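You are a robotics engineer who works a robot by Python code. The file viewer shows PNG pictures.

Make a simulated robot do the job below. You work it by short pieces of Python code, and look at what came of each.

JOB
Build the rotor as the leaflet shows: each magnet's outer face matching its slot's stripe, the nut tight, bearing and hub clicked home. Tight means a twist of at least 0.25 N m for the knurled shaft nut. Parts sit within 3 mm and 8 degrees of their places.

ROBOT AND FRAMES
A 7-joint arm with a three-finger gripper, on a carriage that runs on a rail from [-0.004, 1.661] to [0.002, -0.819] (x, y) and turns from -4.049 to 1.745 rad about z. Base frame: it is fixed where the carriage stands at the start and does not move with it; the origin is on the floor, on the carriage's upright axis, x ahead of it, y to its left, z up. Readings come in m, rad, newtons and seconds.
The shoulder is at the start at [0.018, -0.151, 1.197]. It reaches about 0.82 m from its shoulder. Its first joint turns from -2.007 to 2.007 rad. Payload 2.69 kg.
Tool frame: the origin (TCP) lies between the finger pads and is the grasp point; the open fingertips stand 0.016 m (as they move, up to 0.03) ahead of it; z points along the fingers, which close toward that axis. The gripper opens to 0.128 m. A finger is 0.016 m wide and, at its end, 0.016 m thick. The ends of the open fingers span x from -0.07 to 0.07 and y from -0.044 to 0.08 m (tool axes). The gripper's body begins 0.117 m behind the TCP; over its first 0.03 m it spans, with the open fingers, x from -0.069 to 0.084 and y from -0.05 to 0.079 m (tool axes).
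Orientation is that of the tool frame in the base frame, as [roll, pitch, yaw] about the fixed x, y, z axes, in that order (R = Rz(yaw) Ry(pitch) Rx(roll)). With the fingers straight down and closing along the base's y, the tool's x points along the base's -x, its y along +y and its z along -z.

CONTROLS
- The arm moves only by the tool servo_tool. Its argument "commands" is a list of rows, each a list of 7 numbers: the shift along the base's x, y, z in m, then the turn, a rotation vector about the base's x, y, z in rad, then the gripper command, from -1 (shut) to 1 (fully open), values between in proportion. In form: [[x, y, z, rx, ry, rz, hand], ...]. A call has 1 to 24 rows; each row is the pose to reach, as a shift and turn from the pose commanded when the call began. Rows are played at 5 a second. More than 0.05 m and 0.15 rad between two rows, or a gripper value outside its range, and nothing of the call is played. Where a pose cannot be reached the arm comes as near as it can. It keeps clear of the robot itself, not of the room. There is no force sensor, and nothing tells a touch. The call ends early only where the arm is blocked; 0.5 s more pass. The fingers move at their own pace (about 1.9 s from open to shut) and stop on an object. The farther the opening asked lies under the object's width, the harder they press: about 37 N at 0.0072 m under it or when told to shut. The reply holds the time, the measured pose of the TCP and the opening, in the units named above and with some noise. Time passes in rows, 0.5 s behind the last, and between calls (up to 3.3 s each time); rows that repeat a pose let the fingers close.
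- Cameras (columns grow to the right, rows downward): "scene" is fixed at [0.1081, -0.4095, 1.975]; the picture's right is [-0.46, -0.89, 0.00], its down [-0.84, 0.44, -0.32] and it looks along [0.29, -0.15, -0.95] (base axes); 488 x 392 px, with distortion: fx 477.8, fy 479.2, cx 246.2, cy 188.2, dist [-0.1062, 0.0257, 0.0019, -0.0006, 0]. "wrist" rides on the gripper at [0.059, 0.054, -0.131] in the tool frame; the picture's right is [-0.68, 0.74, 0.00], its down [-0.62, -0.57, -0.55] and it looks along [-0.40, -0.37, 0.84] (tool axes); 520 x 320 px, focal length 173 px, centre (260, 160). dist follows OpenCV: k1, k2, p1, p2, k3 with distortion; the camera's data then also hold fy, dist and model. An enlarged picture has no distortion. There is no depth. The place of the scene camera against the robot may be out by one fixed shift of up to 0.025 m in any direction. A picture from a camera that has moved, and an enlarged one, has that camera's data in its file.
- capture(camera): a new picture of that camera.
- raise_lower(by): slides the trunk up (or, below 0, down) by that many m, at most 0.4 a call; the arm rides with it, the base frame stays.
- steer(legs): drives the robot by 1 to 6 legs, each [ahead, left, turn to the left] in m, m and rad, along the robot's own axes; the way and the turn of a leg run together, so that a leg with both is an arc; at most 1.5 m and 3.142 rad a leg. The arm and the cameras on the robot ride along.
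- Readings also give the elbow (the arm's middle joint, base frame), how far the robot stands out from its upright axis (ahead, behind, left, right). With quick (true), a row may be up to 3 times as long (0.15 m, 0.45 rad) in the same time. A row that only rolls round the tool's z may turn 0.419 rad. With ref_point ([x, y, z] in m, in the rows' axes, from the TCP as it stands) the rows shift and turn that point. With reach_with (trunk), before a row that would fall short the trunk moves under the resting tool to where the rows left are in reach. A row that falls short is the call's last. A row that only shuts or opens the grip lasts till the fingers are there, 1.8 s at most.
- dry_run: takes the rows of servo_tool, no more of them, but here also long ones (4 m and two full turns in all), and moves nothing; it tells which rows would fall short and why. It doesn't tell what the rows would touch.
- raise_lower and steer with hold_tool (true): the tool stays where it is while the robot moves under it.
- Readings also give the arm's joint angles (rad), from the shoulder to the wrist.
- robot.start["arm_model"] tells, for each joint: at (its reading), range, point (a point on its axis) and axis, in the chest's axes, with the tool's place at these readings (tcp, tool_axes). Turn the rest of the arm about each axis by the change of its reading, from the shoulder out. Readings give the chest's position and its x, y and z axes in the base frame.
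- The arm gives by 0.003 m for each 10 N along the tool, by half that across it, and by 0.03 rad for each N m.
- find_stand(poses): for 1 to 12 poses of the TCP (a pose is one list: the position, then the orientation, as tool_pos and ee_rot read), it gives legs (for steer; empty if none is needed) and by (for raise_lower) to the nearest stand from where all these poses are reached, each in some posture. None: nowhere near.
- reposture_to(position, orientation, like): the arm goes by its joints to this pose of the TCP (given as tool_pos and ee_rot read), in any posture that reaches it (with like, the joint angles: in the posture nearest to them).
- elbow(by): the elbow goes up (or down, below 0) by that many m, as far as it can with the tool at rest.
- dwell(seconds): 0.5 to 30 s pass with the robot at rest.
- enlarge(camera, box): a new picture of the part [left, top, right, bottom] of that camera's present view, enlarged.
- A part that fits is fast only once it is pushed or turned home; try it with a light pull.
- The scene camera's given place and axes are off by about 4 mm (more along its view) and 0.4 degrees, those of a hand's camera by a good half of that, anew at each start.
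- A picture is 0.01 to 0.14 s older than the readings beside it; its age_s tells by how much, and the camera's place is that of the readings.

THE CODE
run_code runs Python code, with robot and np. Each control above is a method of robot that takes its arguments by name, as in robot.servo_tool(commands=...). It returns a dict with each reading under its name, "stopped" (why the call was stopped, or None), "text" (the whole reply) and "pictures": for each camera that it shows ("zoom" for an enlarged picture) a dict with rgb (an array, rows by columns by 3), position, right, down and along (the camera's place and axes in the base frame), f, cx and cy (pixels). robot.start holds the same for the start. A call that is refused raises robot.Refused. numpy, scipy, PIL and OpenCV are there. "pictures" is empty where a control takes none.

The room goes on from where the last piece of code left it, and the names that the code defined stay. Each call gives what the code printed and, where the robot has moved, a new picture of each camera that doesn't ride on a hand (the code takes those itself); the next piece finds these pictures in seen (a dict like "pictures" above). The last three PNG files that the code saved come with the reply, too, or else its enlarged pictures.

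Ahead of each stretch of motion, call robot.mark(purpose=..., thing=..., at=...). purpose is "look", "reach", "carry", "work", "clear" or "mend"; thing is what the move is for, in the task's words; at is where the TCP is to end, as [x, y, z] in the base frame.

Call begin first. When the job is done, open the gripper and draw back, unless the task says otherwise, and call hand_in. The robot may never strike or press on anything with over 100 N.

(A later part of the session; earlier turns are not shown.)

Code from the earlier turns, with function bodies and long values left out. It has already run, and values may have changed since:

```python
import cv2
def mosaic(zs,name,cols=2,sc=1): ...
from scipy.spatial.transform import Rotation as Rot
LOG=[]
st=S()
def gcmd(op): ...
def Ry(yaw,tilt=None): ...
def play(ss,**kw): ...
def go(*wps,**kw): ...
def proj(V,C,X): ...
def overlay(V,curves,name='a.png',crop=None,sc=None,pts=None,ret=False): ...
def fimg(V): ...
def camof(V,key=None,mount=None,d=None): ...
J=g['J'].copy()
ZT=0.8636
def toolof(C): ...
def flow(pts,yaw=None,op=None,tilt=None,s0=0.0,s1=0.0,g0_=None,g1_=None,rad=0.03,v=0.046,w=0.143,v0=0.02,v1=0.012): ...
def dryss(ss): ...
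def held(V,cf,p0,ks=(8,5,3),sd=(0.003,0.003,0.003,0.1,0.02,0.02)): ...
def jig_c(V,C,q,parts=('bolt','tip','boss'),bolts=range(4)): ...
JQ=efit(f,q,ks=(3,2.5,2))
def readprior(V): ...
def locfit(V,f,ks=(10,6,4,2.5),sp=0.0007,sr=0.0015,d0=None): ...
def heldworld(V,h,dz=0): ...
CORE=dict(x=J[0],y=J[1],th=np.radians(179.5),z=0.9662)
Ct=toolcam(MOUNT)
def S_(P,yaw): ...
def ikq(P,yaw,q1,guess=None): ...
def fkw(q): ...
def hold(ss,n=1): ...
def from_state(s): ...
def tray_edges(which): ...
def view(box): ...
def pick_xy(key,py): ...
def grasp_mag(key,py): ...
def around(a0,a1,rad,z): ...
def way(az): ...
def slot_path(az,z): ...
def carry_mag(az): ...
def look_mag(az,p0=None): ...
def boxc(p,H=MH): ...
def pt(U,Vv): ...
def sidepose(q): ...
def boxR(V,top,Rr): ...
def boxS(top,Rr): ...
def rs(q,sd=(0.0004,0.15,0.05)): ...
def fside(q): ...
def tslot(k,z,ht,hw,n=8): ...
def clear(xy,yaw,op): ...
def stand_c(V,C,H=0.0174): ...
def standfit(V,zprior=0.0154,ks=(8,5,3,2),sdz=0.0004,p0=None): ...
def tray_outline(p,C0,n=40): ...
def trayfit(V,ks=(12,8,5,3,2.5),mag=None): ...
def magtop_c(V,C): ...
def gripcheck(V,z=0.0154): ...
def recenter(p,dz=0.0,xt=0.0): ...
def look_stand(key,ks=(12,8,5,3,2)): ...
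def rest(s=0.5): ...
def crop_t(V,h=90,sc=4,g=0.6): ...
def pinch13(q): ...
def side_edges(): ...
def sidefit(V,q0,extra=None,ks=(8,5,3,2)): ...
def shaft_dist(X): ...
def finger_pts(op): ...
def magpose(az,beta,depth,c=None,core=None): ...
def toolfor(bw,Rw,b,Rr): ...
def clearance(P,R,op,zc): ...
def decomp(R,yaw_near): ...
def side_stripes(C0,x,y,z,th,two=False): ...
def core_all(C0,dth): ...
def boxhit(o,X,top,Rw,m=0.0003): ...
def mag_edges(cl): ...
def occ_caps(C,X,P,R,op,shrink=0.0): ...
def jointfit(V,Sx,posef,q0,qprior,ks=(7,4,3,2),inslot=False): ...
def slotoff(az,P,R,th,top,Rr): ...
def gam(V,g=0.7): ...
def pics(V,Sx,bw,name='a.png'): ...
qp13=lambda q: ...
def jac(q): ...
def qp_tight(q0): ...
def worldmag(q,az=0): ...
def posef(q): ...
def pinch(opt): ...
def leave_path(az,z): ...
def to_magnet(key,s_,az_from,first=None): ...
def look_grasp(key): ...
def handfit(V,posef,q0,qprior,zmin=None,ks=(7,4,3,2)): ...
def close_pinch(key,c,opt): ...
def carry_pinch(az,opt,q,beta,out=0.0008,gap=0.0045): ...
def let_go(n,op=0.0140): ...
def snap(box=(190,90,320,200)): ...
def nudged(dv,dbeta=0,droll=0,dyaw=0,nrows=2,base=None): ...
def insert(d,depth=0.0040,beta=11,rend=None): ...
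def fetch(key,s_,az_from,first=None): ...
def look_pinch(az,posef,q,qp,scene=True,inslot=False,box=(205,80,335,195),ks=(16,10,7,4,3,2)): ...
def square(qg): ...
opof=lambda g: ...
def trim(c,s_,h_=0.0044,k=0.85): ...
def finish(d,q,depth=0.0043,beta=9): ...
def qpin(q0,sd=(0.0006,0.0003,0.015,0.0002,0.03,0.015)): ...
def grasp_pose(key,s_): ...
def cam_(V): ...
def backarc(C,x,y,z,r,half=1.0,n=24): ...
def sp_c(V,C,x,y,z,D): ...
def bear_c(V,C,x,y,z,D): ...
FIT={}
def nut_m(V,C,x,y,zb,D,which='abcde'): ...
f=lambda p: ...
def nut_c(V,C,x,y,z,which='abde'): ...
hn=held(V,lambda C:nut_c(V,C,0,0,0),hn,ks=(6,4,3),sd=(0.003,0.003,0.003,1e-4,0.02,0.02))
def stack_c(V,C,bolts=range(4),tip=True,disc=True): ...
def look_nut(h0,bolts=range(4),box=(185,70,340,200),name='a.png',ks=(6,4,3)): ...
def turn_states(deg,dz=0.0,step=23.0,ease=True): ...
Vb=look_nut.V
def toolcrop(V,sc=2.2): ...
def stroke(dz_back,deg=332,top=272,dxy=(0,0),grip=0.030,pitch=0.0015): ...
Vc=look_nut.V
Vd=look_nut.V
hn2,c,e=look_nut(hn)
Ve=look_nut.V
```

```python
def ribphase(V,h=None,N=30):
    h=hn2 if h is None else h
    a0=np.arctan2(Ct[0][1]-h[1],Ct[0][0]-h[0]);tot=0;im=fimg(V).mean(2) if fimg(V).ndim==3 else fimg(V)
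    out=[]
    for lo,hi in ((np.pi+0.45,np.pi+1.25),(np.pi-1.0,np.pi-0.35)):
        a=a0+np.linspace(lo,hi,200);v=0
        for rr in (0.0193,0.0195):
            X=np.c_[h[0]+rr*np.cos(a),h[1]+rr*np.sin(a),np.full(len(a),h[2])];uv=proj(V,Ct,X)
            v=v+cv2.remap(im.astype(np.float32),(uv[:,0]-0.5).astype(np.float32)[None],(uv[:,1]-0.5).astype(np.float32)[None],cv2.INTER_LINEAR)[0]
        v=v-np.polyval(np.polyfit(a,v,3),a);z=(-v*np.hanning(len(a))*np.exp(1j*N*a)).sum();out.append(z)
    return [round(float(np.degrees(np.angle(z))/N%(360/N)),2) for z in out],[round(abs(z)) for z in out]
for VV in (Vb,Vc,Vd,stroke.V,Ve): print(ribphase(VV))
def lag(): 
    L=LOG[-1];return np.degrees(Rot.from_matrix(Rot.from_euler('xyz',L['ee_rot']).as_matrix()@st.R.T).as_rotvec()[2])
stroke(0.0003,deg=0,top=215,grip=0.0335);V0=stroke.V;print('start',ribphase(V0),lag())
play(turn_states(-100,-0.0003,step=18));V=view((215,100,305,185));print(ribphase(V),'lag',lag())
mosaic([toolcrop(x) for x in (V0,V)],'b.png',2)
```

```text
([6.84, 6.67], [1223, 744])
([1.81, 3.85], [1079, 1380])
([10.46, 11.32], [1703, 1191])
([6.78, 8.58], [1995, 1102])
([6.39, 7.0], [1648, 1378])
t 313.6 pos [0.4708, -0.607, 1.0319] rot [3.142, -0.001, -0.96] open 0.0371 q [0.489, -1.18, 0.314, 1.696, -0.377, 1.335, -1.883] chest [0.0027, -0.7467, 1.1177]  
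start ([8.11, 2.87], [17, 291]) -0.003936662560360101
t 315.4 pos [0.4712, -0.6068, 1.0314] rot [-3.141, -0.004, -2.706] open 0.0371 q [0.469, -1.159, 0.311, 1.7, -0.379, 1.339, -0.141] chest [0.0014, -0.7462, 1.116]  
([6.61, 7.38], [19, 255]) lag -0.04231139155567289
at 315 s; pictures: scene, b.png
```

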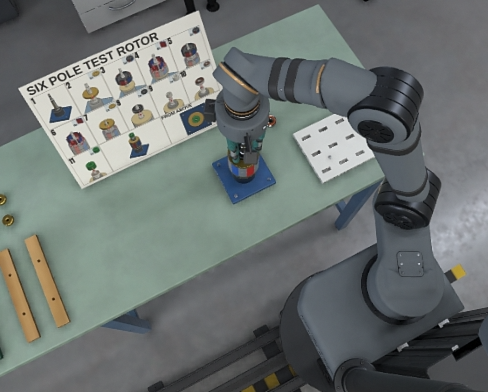

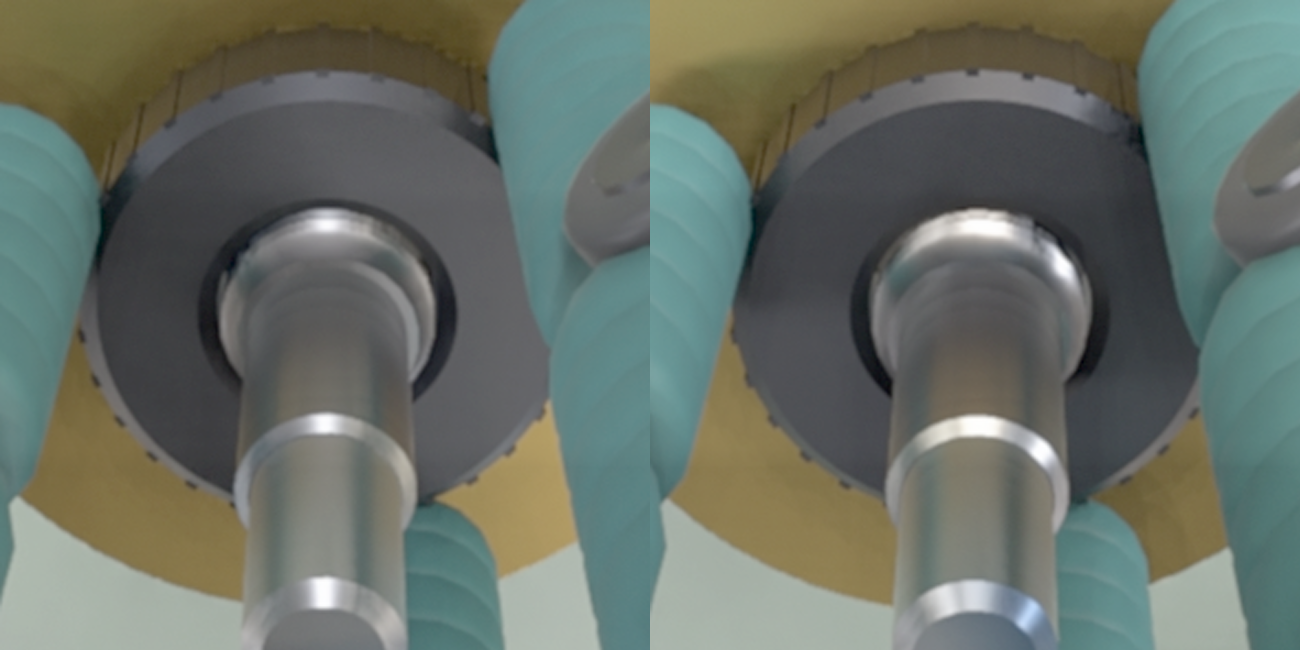

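```python
def ribtop(V):
    h=held(V,lambda C:nut_c(V,C,0,0,0,'ab'),[-0.0006,-0.0005,0.0228,0,0,0],ks=(6,4,3),sd=(0.002,0.002,0.002,1e-4,0.01,0.01))
    a0=np.arctan2(Ct[0][1]-h[1],Ct[0][0]-h[0]);im=V['rgb'].astype(np.float32).mean(2);a=a0+np.linspace(-0.5,0.5,200);v=0
    for rr,dz in ((0.0191,-0.0001),(0.019,-0.0003)):
        uv=proj(V,Ct,np.c_[h[0]+rr*np.cos(a),h[1]+rr*np.sin(a),np.full(len(a),h[2]+dz)])
        v=v+cv2.remap(im,(uv[:,0]-0.5).astype(np.float32)[None],(uv[:,1]-0.5).astype(np.float32)[None],cv2.INTER_LINEAR)[0]
    v=v-np.polyval(np.polyfit(a,v,4),a);z=(-v*np.hanning(len(a))*np.exp(1j*30*a)).sum();return round(float(np.degrees(np.angle(z))/30%12),2),round(abs(z))
print(ribtop(V0),ribtop(V));Vs_=[V]
play(turn_states(-35,-0.00015,step=12));V=view((215,100,305,185));Vs_.append(V);print(st.yaw,ribtop(V),'lag',lag())
mosaic([toolcrop(x) for x in Vs_[-2:]],'b.png',2)
```

```text
n 60 med|r| 0.66 in1px 0.58
held xyz mm [-1.4  -0.89 25.43] theta,tilts deg [ 0.   -0.57 -0.02] sd [0.15 0.16 0.43 0.1  8.01 7.39]
n 62 med|r| 0.32 in1px 0.69
held xyz mm [-0.46 -0.51 23.19] theta,tilts deg [-0.   -0.58  0.41] sd [0.11 0.12 0.35 0.1  6.66 6.27]
(3.93, 318) (4.99, 1140)
t 316.5 pos [0.4707, -0.6075, 1.0331] rot [-3.14, -0.002, 2.966] open 0.0367 q [0.517, -1.211, 0.332, 1.672, -0.377, 1.342, 0.469] chest [0.0006, -0.7463, 1.118]  
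n 62 med|r| 0.31 in1px 0.74
held xyz mm [-0.53 -0.42 23.01] theta,tilts deg [ 0.   -0.52  0.34] sd [0.11 0.12 0.36 0.1  6.29 6.27]
80.0 (11.85, 1159) lag -0.060626678795101335
at 317 s; pictures: scene, b.png
```

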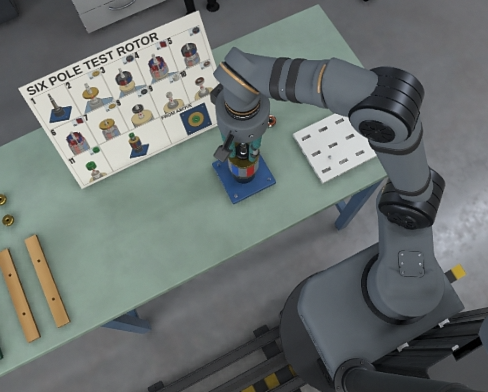

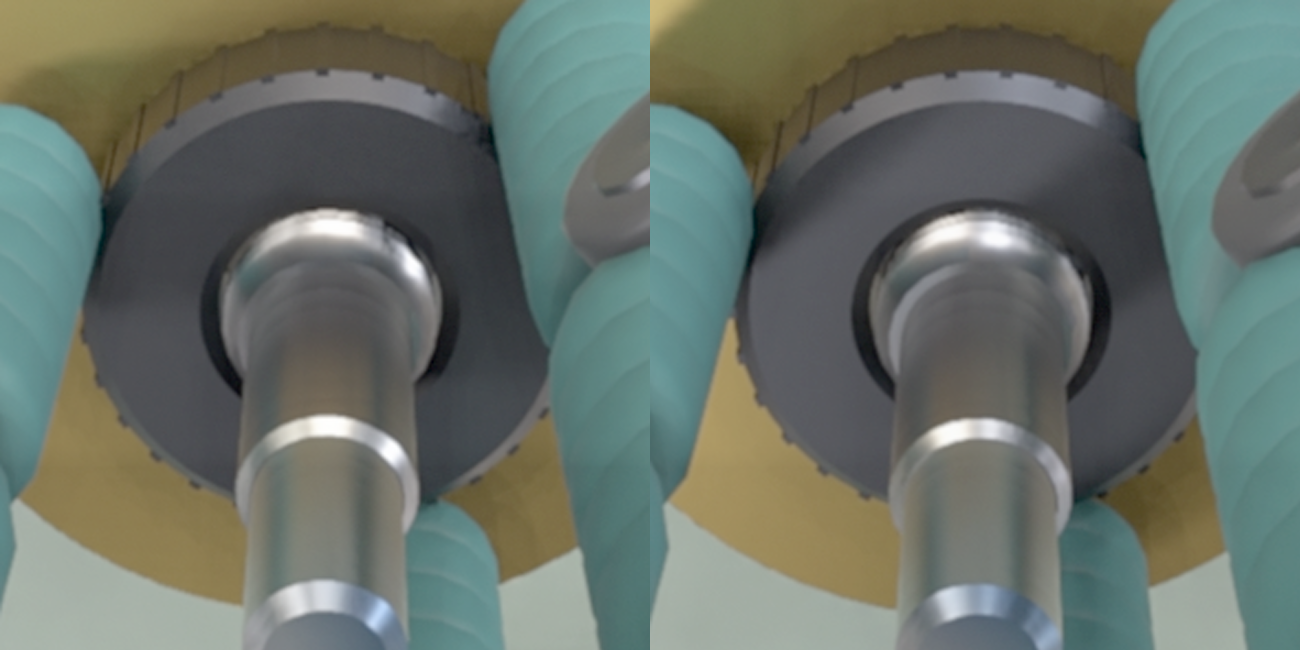

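```python
hn=np.array([-0.0005,-0.00045,0.023,0,0,0])
hn2,c,e=look_nut(hn);Vf=look_nut.V
print(LOG[-1]['text'])
```

```text
n 62 med|r| 0.30 in1px 0.71
held xyz mm [-0.54 -0.43 23.03] theta,tilts deg [-0.   -0.49  0.36] sd [0.12 0.13 0.37 0.1  6.34 6.36]
n 120 med|r| 0.28 in1px 0.83
vs readings [-0.38  0.09 -0.11 -0.28 -0.14 -0.01] sd [0.05 0.07 0.15] TCP-cmd mm [-3.25  0.82  1.19] deg [-0.12  0.12  0.08]
a.png crop [0, 0, 930, 780] sc 1.41
part at [ 0.4711 -0.6075  0.9995] off axis mm [-0.    0.02] az 170.08 up [ 0.0068 -0.0073  1.    ]
time: 316.5
tool_pos: [0.4707, -0.6075, 1.0331]
ee_rot: [-3.14, -0.002, 2.966]
opening: 0.0367
joint angles: [0.517, -1.211, 0.332, 1.672, -0.377, 1.342, 0.469]
elbow: [0.2969, -0.75, 1.3799]
joints allow a turn about the tool's z of: [2.443, -3.316]
trunk travel left (down, up): [-0.734, 0.256]
robot x, y, heading: [0.0019, -0.7487, -0.018]
stands out: [0.54, 0.218, 2.621, 0.284]
chest position: [0.0006, -0.7463, 1.118]
chest axes: [[0.9998, -0.0186, 0.0001], [0.0186, 0.9998, -0.0001], [-0.0001, 0.0001, 1.0]]
at 317 s; pictures: a.png
```

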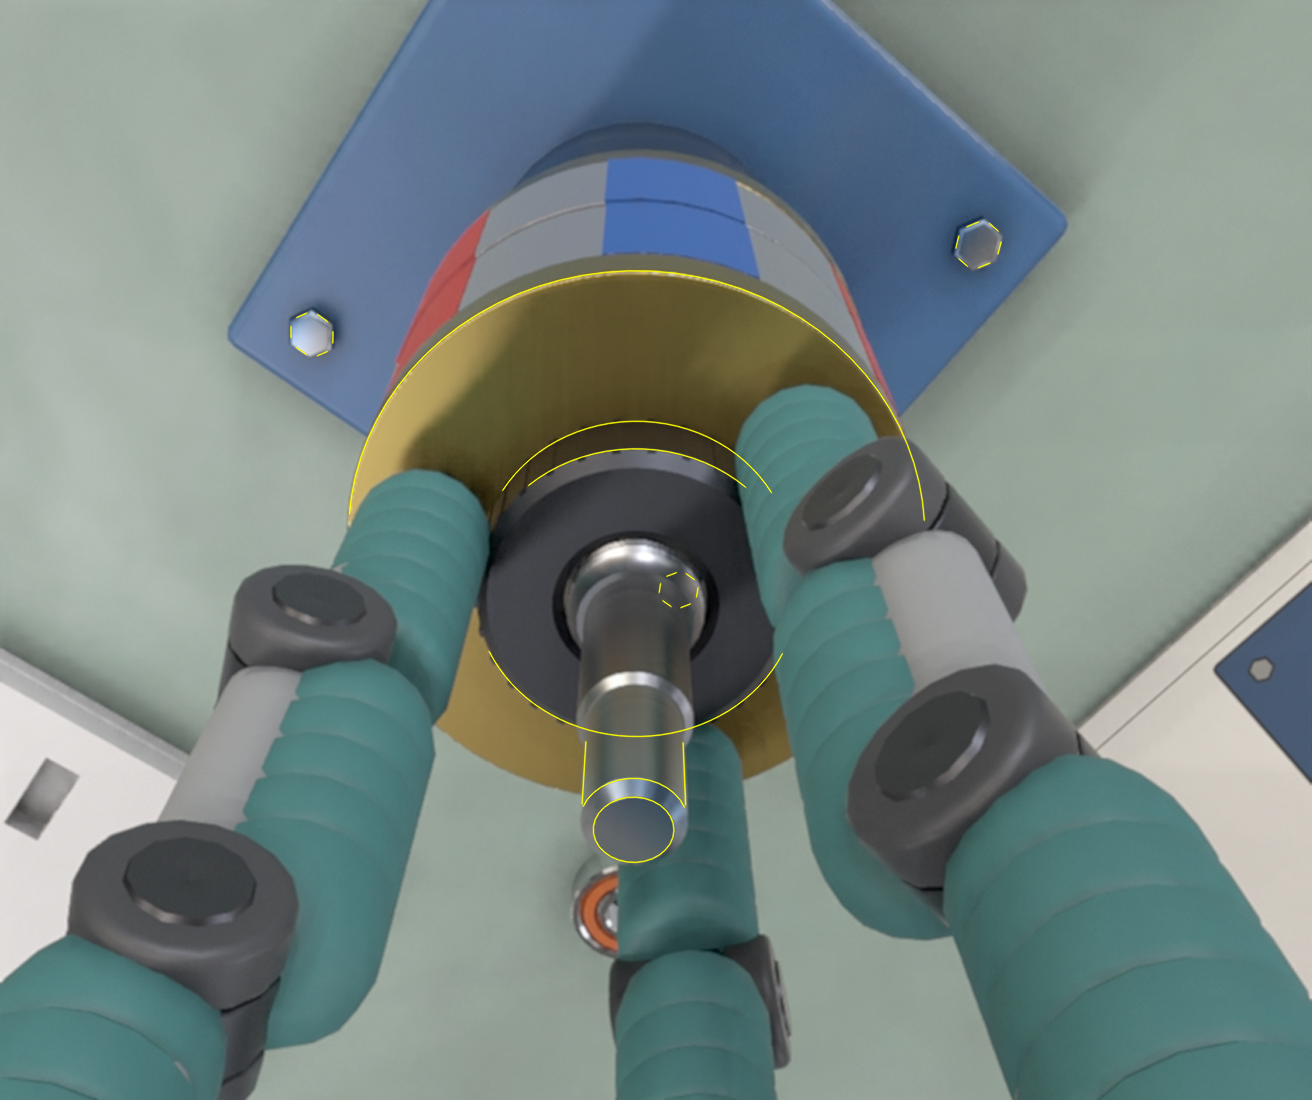

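```python
def probe(deg,n_=3):
    if deg: play([np.r_[st.P,st.yaw+deg*(i+1)/n_,st.g,st.tilt] for i in range(n_)])
    V=view((185,70,340,200));ph=ribtop(V)
    e=locfit(V,lambda C:stack_c(V,C,(0,1,2,3)),ks=(16,10,6,4,2.5),sp=0.001)
    print('>> yaw cmd',st.yaw,'rib',ph,'lag read %.2f cam %.2f'%(lag(),np.degrees(e[1][2])),'open',LOG[-1]['opening']);Vs_.append(V);return V
go(dict(op=0.028));probe(0);probe(-9)
mosaic([toolcrop(x) for x in Vs_[-3:]],'b.png',3)
```

```text
t 317.1 pos [0.4707, -0.6075, 1.0331] rot [-3.14, -0.001, 2.966] open 0.0365 q [0.517, -1.211, 0.332, 1.672, -0.377, 1.342, 0.469] chest [0.0006, -0.7464, 1.118]  
n 59 med|r| 0.26 in1px 0.68
held xyz mm [-0.51 -0.36 22.81] theta,tilts deg [ 0.   -0.55  0.37] sd [0.12 0.14 0.38 0.1  6.61 6.4 ]
n 118 med|r| 0.25 in1px 0.82
vs readings [-0.4   0.08 -0.19 -0.09 -0.03 -0.52] sd [0.05 0.07 0.15] TCP-cmd mm [-3.25  0.81  1.12] deg [-0.11  0.09  0.04]
>> yaw cmd 80.0 rib (11.68, 1022) lag read -0.06 cam 0.04 open 0.0365
t 318.1 pos [0.4707, -0.6074, 1.0329] rot [3.141, 0.0, 2.817] open 0.0365 q [0.511, -1.206, 0.33, 1.677, -0.379, 1.339, 0.623] chest [0.0003, -0.7465, 1.118]  
n 60 med|r| 0.32 in1px 0.73
held xyz mm [-0.55 -0.42 22.74] theta,tilts deg [-0.   -0.42  0.49] sd [0.11 0.14 0.37 0.1  6.95 6.32]
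n 113 med|r| 0.33 in1px 0.88
vs readings [-0.37  0.44 -0.68 -2.13  0.73 -0.86] sd [0.04 0.07 0.15] TCP-cmd mm [-3.24  0.92  1.  ] deg [-0.14  0.03  0.43]
>> yaw cmd 71.0 rib (8.68, 562) lag read 0.40 cam 0.43 open 0.0365
at 318 s; pictures: scene, b.png
```

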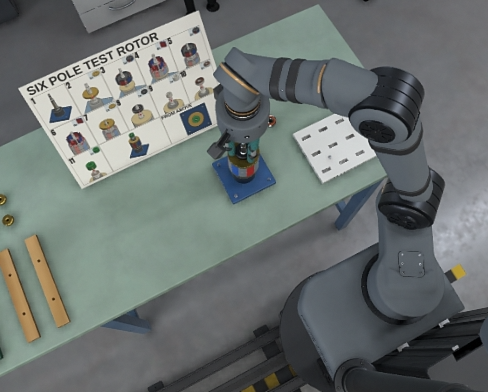

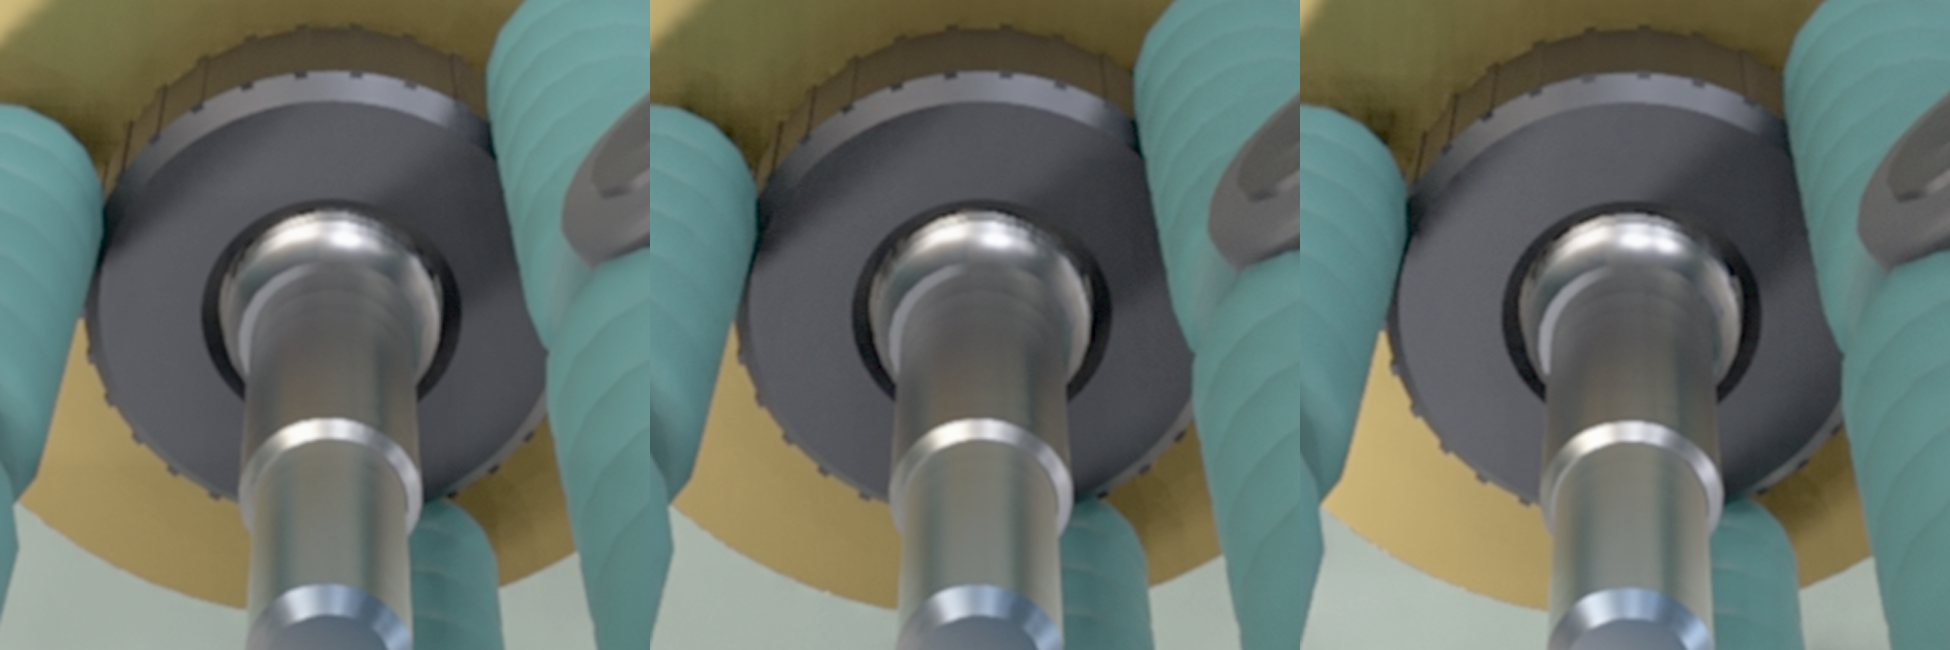

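```python
probe(-9)
mosaic([toolcrop(x) for x in Vs_[-3:]],'b.png',3)
```

```text
t 319.1 pos [0.4707, -0.6075, 1.0326] rot [3.138, -0.002, 2.664] open 0.0365 q [0.51, -1.203, 0.326, 1.684, -0.372, 1.332, 0.775] chest [0.0007, -0.7464, 1.1179]  
n 61 med|r| 0.25 in1px 0.77
held xyz mm [-0.59 -0.41 22.53] theta,tilts deg [-0.   -0.26  0.26] sd [0.11 0.13 0.34 0.1  6.87 6.19]
n 108 med|r| 0.31 in1px 0.89
vs readings [-0.03  1.03 -0.1  -1.64  0.29 -1.43] sd [0.04 0.08 0.15] TCP-cmd mm [-3.14  0.86  0.72] deg [0.12 0.07 0.57]
>> yaw cmd 62.0 rib (4.82, 488) lag read 0.64 cam 0.57 open 0.0365
at 319 s; pictures: scene, b.png
```

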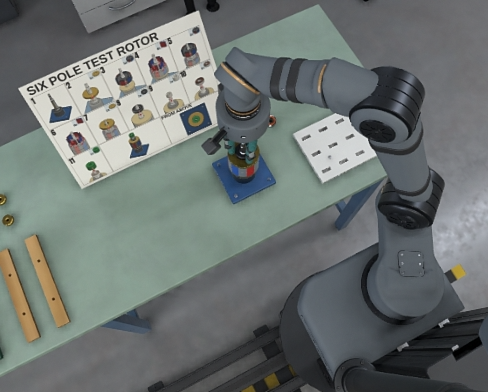

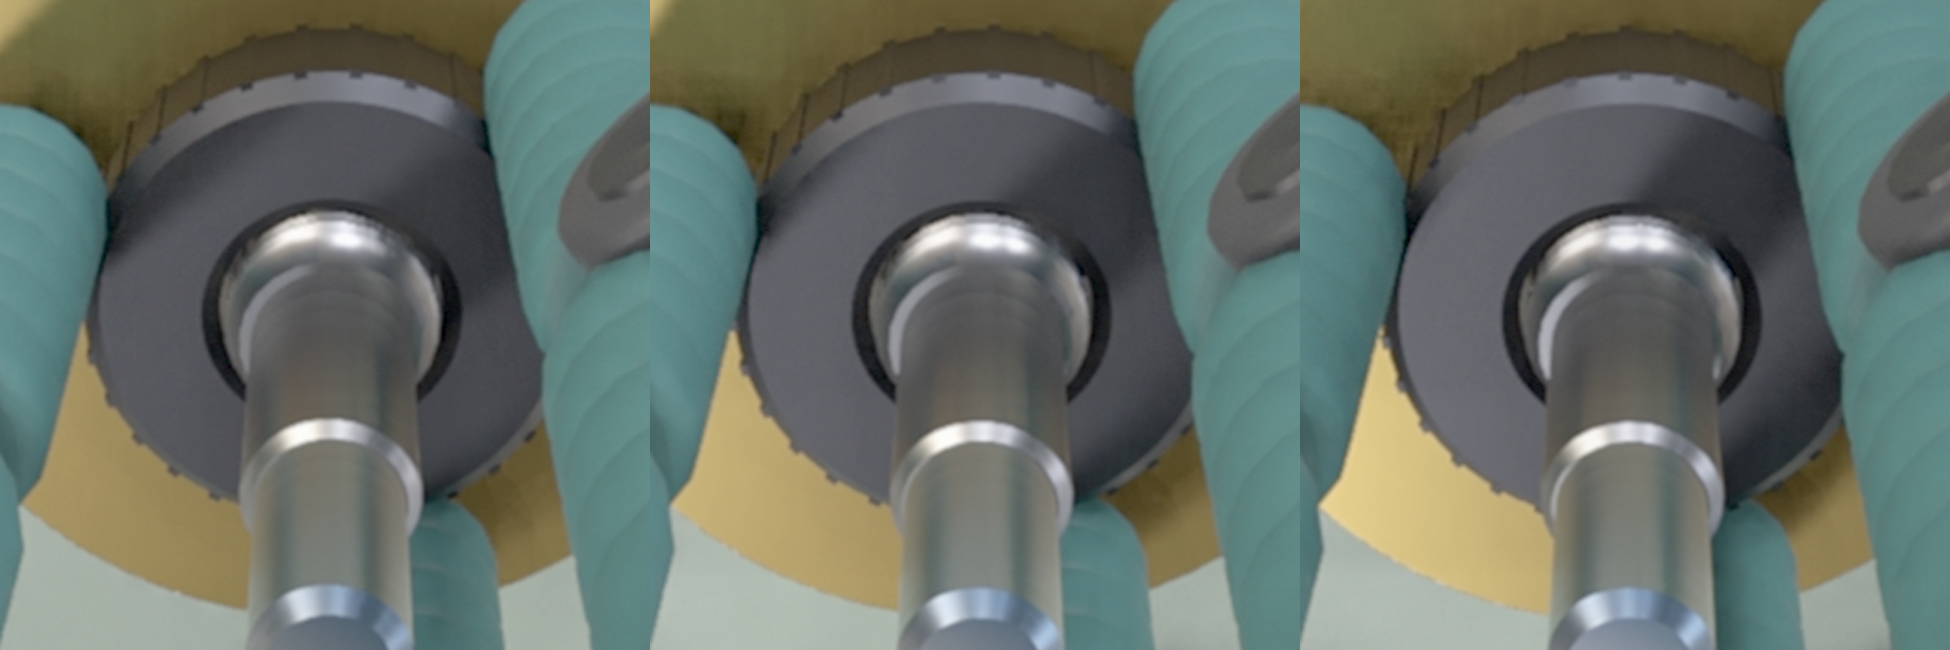

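```python
probe(-10)
mosaic([toolcrop(x) for x in Vs_[-3:]],'b.png',3)
```

```text
t 320.0 pos [0.4707, -0.6076, 1.0326] rot [3.137, 0.001, 2.505] open 0.0368 q [0.506, -1.197, 0.323, 1.689, -0.37, 1.328, 0.937] chest [0.0006, -0.7464, 1.118]  
n 59 med|r| 0.34 in1px 0.71
held xyz mm [-0.58 -0.44 22.54] theta,tilts deg [ 0.   -0.39  0.15] sd [0.12 0.15 0.38 0.1  7.13 6.59]
n 100 med|r| 0.35 in1px 0.88
vs readings [-0.64  0.84  0.07 -1.    1.74 -0.22] sd [0.04 0.09 0.18] TCP-cmd mm [-3.06  0.95  0.83] deg [ 0.08 -0.03  1.49]
>> yaw cmd 52.0 rib (3.81, 565) lag read 1.53 cam 1.49 open 0.0368
at 320 s; pictures: scene, b.png
```

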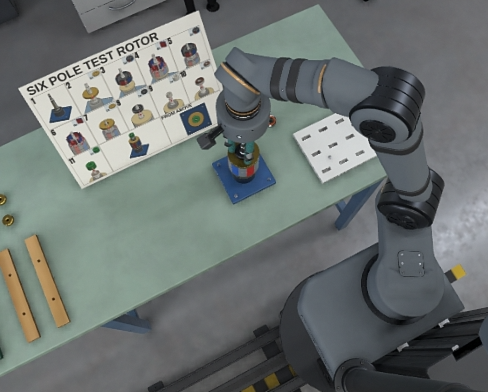

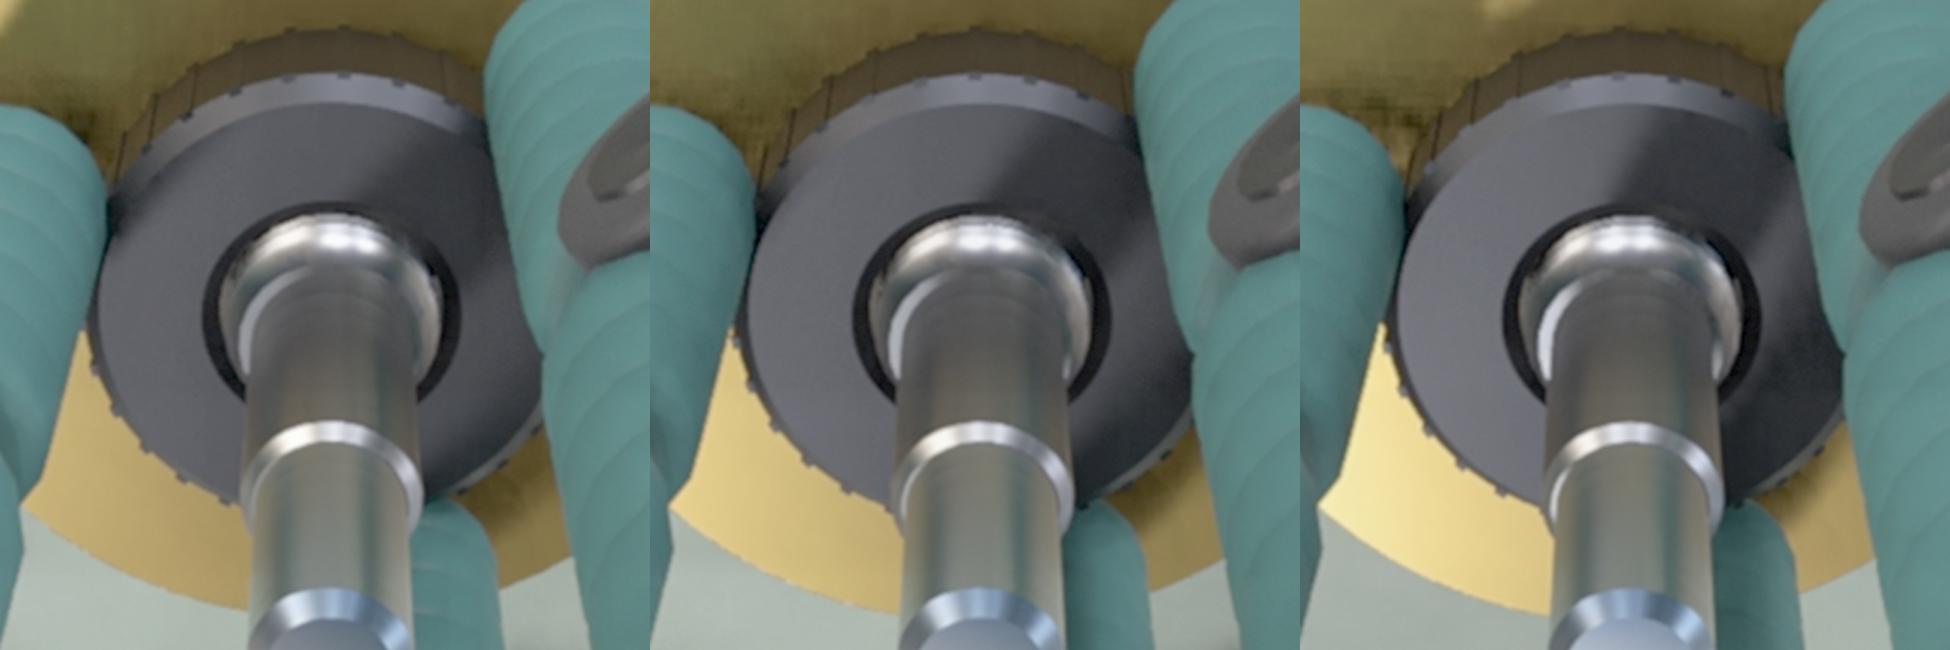

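```python
robot.mark(purpose='clear',thing='knurled shaft nut',at=[*J,1.10])
go(dict(op=0.046));V=probe(0)
mosaic([toolcrop(x) for x in Vs_[-2:]],'b.png',2)
overlay(gam(V),locfit.cs,'a.png')
```

```text
t 320.5 pos [0.4724, -0.6086, 1.0304] rot [3.138, -0.002, 2.476] open 0.0455 q [0.506, -1.196, 0.325, 1.689, -0.368, 1.325, 0.962] chest [0.0007, -0.7464, 1.1179]  
n 76 med|r| 0.40 in1px 0.74
held xyz mm [ 0.55 -0.39 21.62] theta,tilts deg [-0.   -0.27 -0.03] sd [0.1  0.11 0.31 0.1  5.96 5.95]
n 85 med|r| 0.33 in1px 0.93
vs readings [-0.35  0.79  0.12 -1.28  1.32 -0.25] sd [0.04 0.1  0.2 ] TCP-cmd mm [-2.16 -0.11 -0.81] deg [ 0.16  0.04 -0.12]
>> yaw cmd 52.0 rib (2.76, 601) lag read -0.14 cam -0.12 open 0.0455
a.png crop [0, 0, 930, 780] sc 1.41
at 321 s; pictures: scene, b.png, a.png
```

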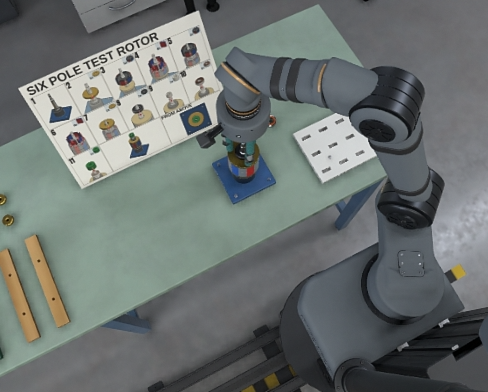

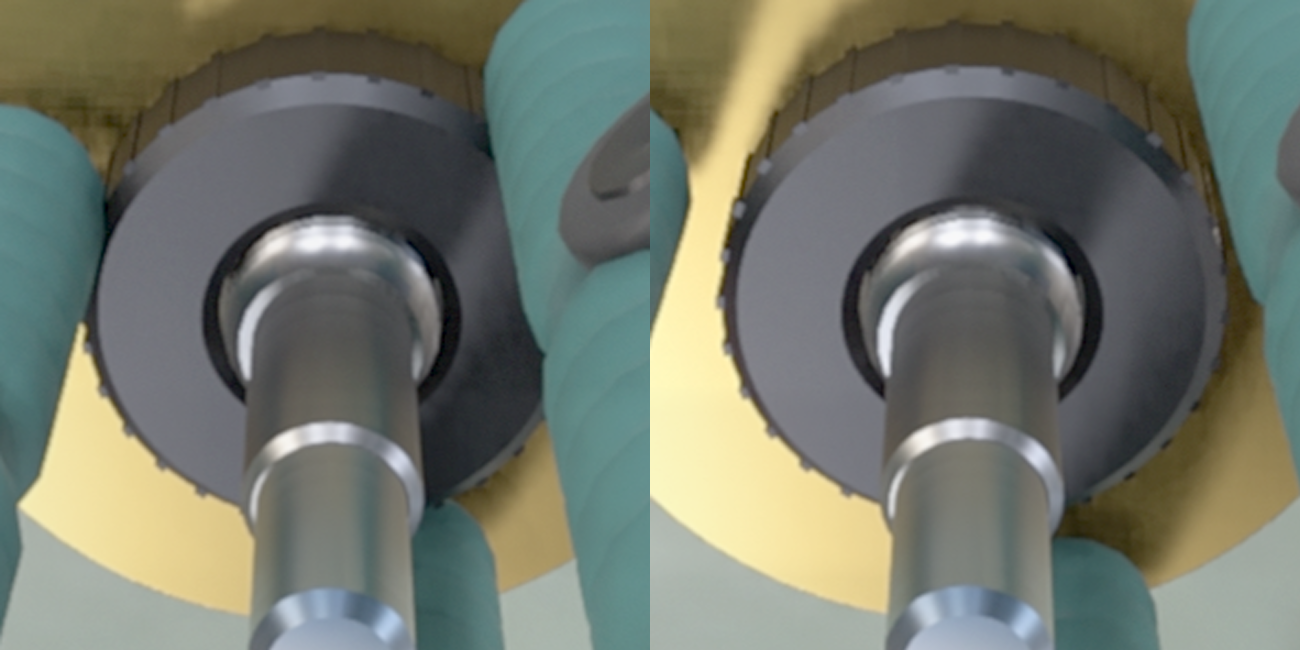

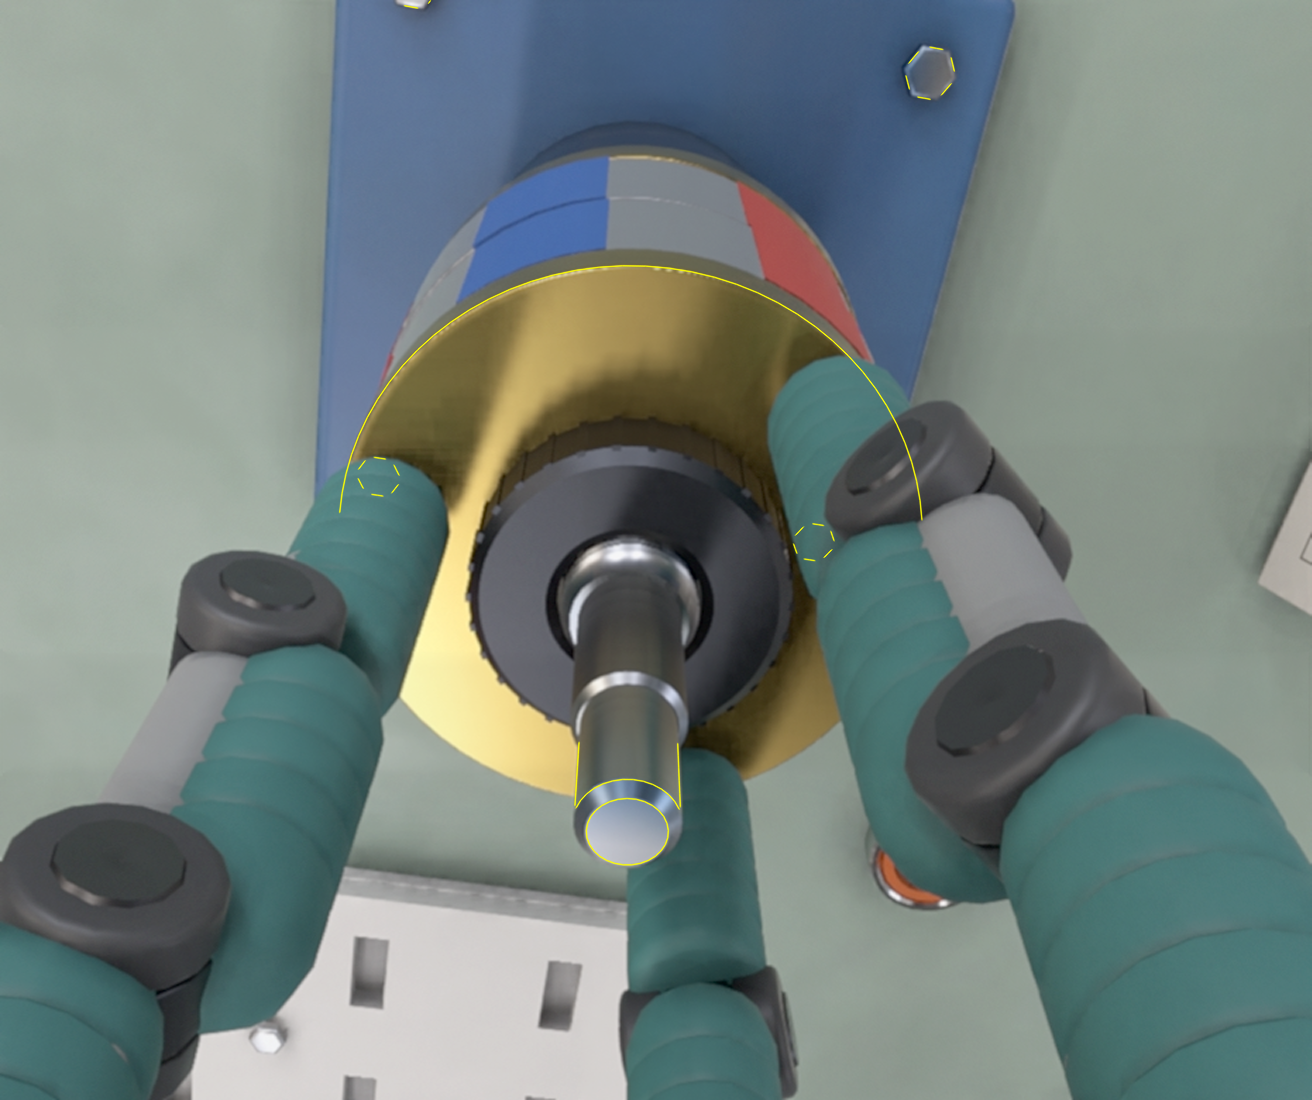

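```python
st.P=st.P+[-0.0023,0,0]
SP=FIT['sp'][:2].copy();SD=np.array([0.0100,0.0119,0.00612])
G=np.r_[SP,0.8936]
robot.mark(purpose='reach',thing='white spacer',at=G.tolist())
ss=flow([[*J,1.105],[J[0]+0.05,J[1]-0.07,1.10],[*SP,0.975],G],yaw=st.yaw,op=0.036,g0_=0.12,g1_=0.08,v0=0.01,v1=0.004,rad=0.028,v=0.042)
cl=[float(clearance(s_[:3],Ry(s_[3],s_[5:8]),opof(s_[4]),CORE['z'])[0]) for s_ in ss];print(len(ss),cl);assert min(cl)>10
dryss(ss);play(ss);rest()
V=view((215,100,305,185))
P_,R_=toolof(camof(V,d=readprior(V)));c0=R_.T@(np.r_[SP,ZT+SD[1]]-P_);print(c0,(P_-st.P)*1e3)
hs=held(V,lambda C:sp_c(V,C,0,0,0,SD),[*c0,0,0,0],ks=(20,12,8,5,3),sd=(0.003,0.003,0.001,1e-4,0.004,0.004))
overlay(gam(V),held.cs,'a.png')
```

```text
13 [16.32, 18.07, 24.11, 47.88, 79.88, 109.35, 141.81, 174.33, 206.29, 233.06, 235.83, 235.59, 235.28]
t 323.7 pos [0.6285, -0.8341, 0.8948] rot [3.139, 0.001, 2.474] open 0.0356 q [0.719, -0.778, 0.853, 1.33, -0.302, 1.119, 0.401] chest [0.0007, -0.7464, 1.1178]  
t 324.2 pos [0.6285, -0.834, 0.8948] rot [3.139, 0.001, 2.474] open 0.0356 q [0.719, -0.778, 0.853, 1.33, -0.302, 1.119, 0.401] chest [0.0007, -0.7464, 1.1178]  
[-0.001   0.0005  0.019 ] [-1.0648  0.203   0.922 ]
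n 86 med|r| 0.25 in1px 0.99
held xyz mm [-2.79  1.22 19.2 ] theta,tilts deg [ 0.    0.05 -0.05] sd [0.13 0.12 0.35 0.1  3.54 3.49]
a.png crop [0, 0, 539, 510] sc 2.157
at 324 s; pictures: scene, a.png
```

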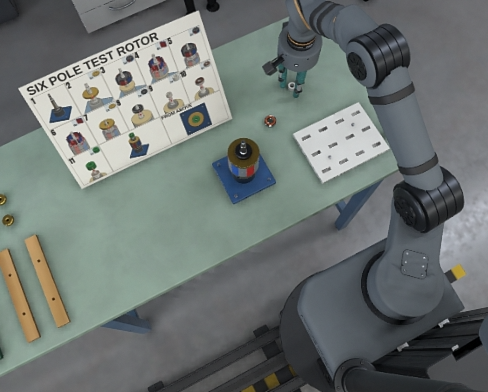

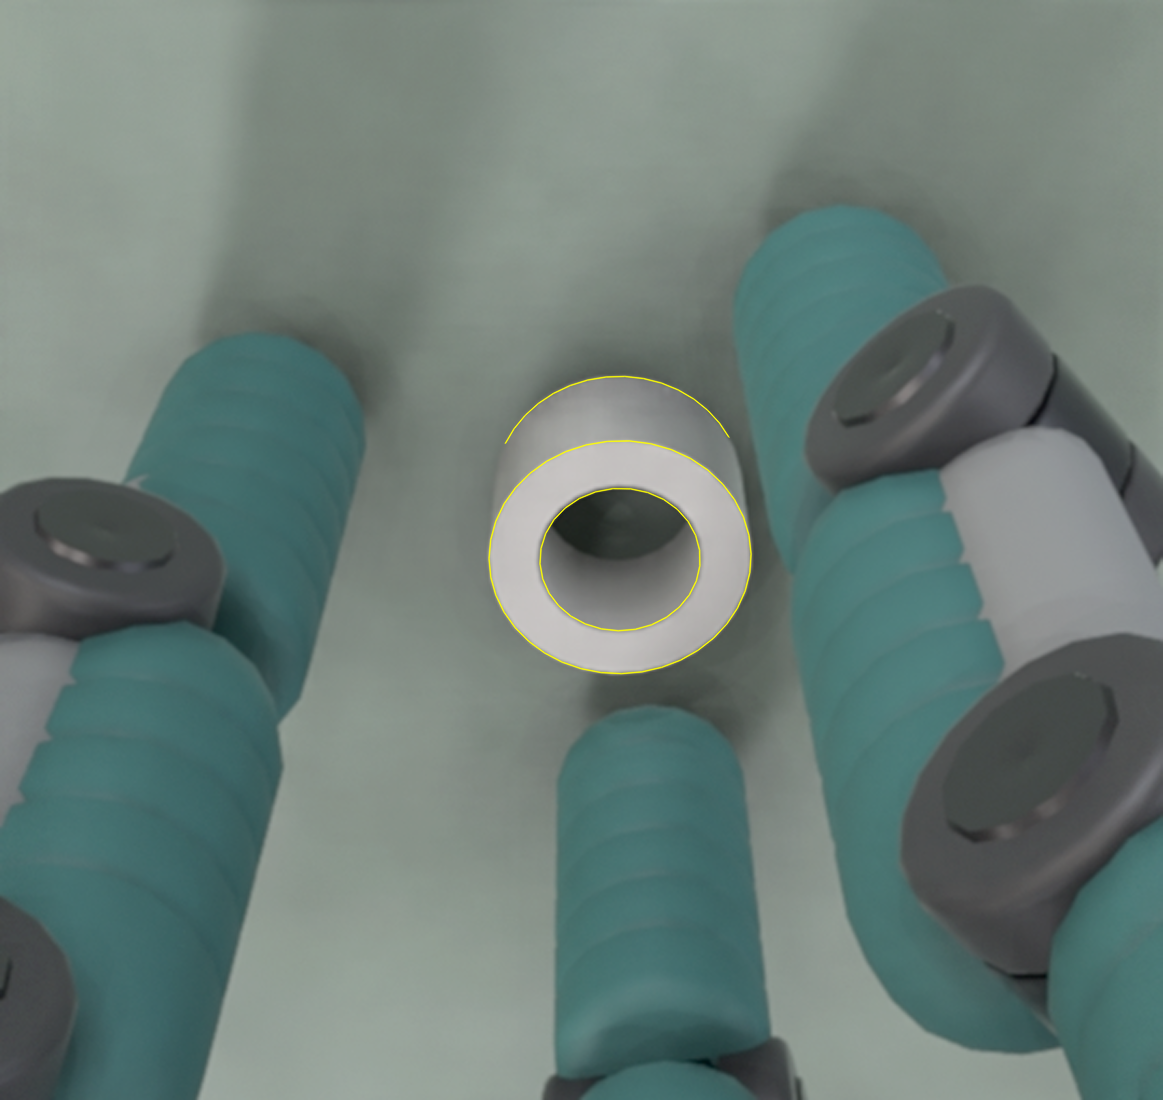

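```python
go(dict(d=0.85*st.R@np.r_[hs[0]+0.0004,hs[1]+0.0004,0]+[0,0,-0.0013],op=0.028,n=2),dict(op=0.0135))
V=view((215,100,305,185))
hs=held(V,lambda C:sp_c(V,C,0,0,0,SD),[-0.0004,-0.0004,0.0178,0,0,0],ks=(16,10,6,4,3),sd=(0.003,0.003,0.002,1e-4,0.03,0.03))
overlay(gam(V),held.cs,'a.png')
```

```text
t 325.8 pos [0.6311, -0.8355, 0.8928] rot [3.141, 0.001, 2.474] open 0.0193 q [0.712, -0.77, 0.866, 1.318, -0.302, 1.122, 0.398] chest [0.0008, -0.7464, 1.1178]  
n 45 med|r| 0.39 in1px 0.96
held xyz mm [-0.03  0.04 17.05] theta,tilts deg [-0.   -0.31 -0.15] sd [ 0.25  0.28  0.77  0.1  12.33  8.98]
a.png crop [0, 0, 539, 510] sc 2.157
at 326 s; pictures: scene, a.png
```

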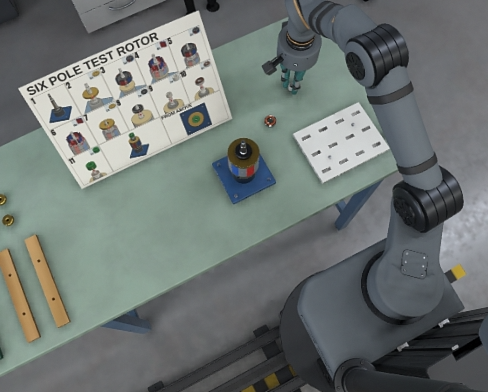

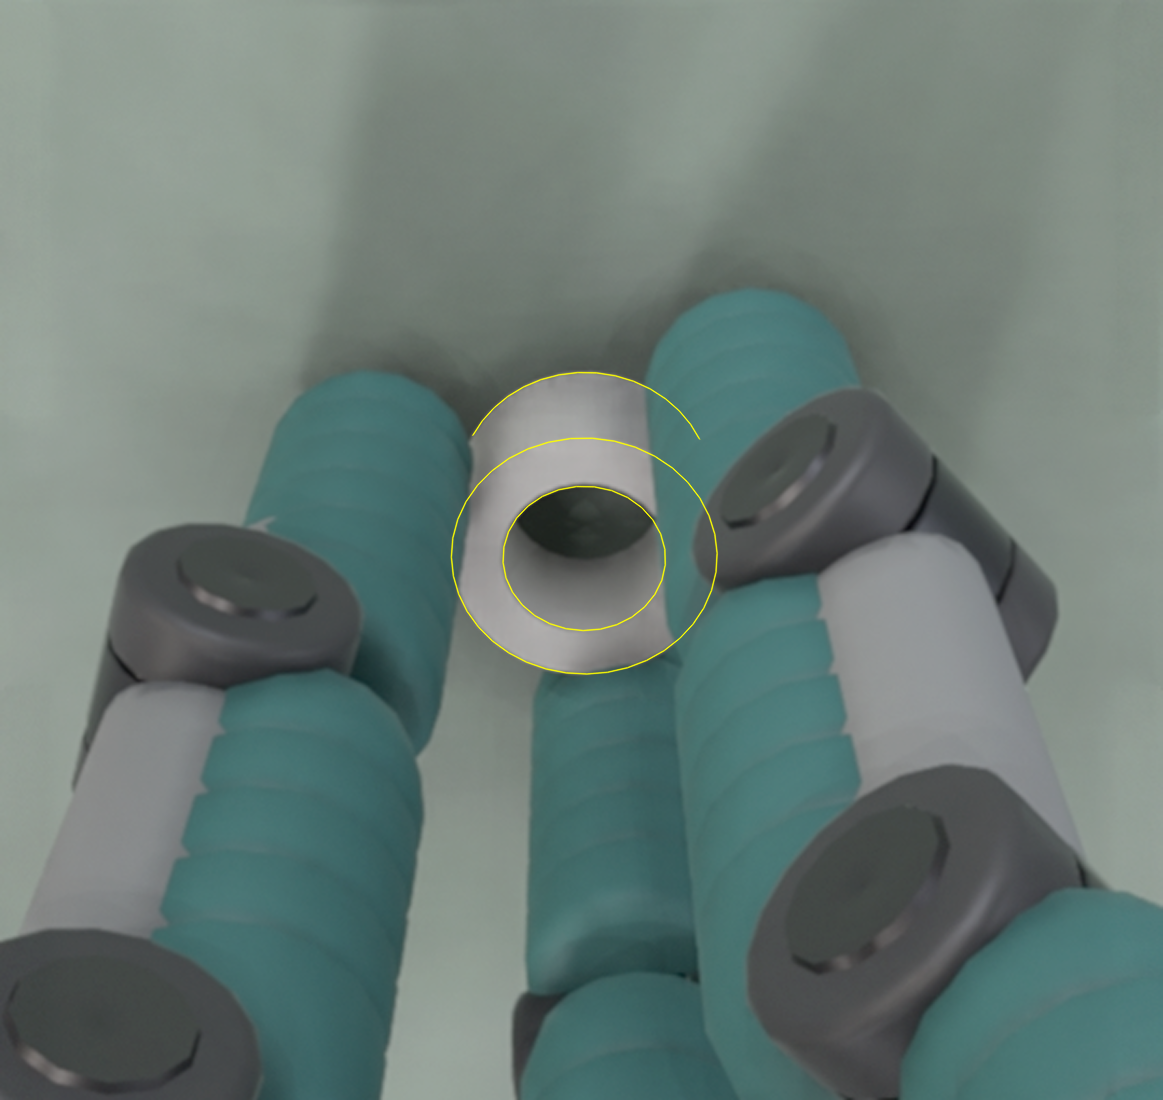

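```python
hs=np.array([-0.00035,-0.0003,0.0177,0,0,0])
robot.mark(purpose='carry',thing='white spacer',at=[*J,1.042])
pts=[st.P+[0,0,0.07],[J[0]+0.05,J[1]-0.07,1.105],[*J,1.112],[*J,1.091]]
ss=flow(pts,yaw=65,s0=0.05,s1=0.03,v0=0.008,v1=0.004,rad=0.025,v=0.04);dryss(ss);play(ss);rest()
def nut_static(V,C): return nut_c(V,C,*J,0.9995+0.010,'b')
def look_part(cf,h0,dz,bolts=range(4),tip=False,box=(185,70,340,200),name='a.png',sd=(0.0005,0.0005,0.0005,1e-4,0.015,0.015),extra=None,ks=(6,4,3)):
    V=view(box)
    h=held(V,cf(V),h0,ks=ks,sd=sd)
    e=locfit(V,lambda C:stack_c(V,C,bolts,tip=tip)+(extra(V,C) if extra else []),ks=(20,12,7,4,2.5),sp=0.001)
    overlay(gam(V),held.cs+locfit.cs+[c[1] for c in jig_c(V,camof(V),JQ,('tip',))],name);c,Rw=heldworld(V,h,dz);look_part.V=V;return h,c,e
spf=lambda V:(lambda C:sp_c(V,C,0,0,0,SD))
h2,c,e=look_part(spf,hs,-SD[1])
```

```text
t 328.7 pos [0.4727, -0.6099, 1.0894] rot [3.138, -0.005, 2.705] open 0.0193 q [0.436, -1.107, 0.251, 1.539, -0.478, 1.614, 0.607] chest [0.0009, -0.7476, 1.1159]  
t 329.2 pos [0.4724, -0.6103, 1.0892] rot [3.138, -0.005, 2.705] open 0.0193 q [0.438, -1.108, 0.25, 1.543, -0.476, 1.613, 0.607] chest [0.001, -0.7475, 1.1159]  
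n 47 med|r| 0.51 in1px 0.77
held xyz mm [-0.17 -0.14 17.63] theta,tilts deg [-0.   -0.43 -0.14] sd [ 0.14  0.16  0.41  0.1  10.51  8.49]
n 76 med|r| 0.31 in1px 0.89
vs readings [-1.02  0.45  0.28 -1.61  0.35 -0.94] sd [0.11 0.12 0.4 ] TCP-cmd mm [ 0.13 -2.06 -1.24] deg [0.1  0.2  0.02]
a.png crop [0, 0, 930, 780] sc 1.41
part at [ 0.4712 -0.6096  1.0602] off axis mm [ 0.19 -2.14] az 155.02 up [-0.0019 -0.0075  1.    ]
at 329 s; pictures: scene, a.png
```

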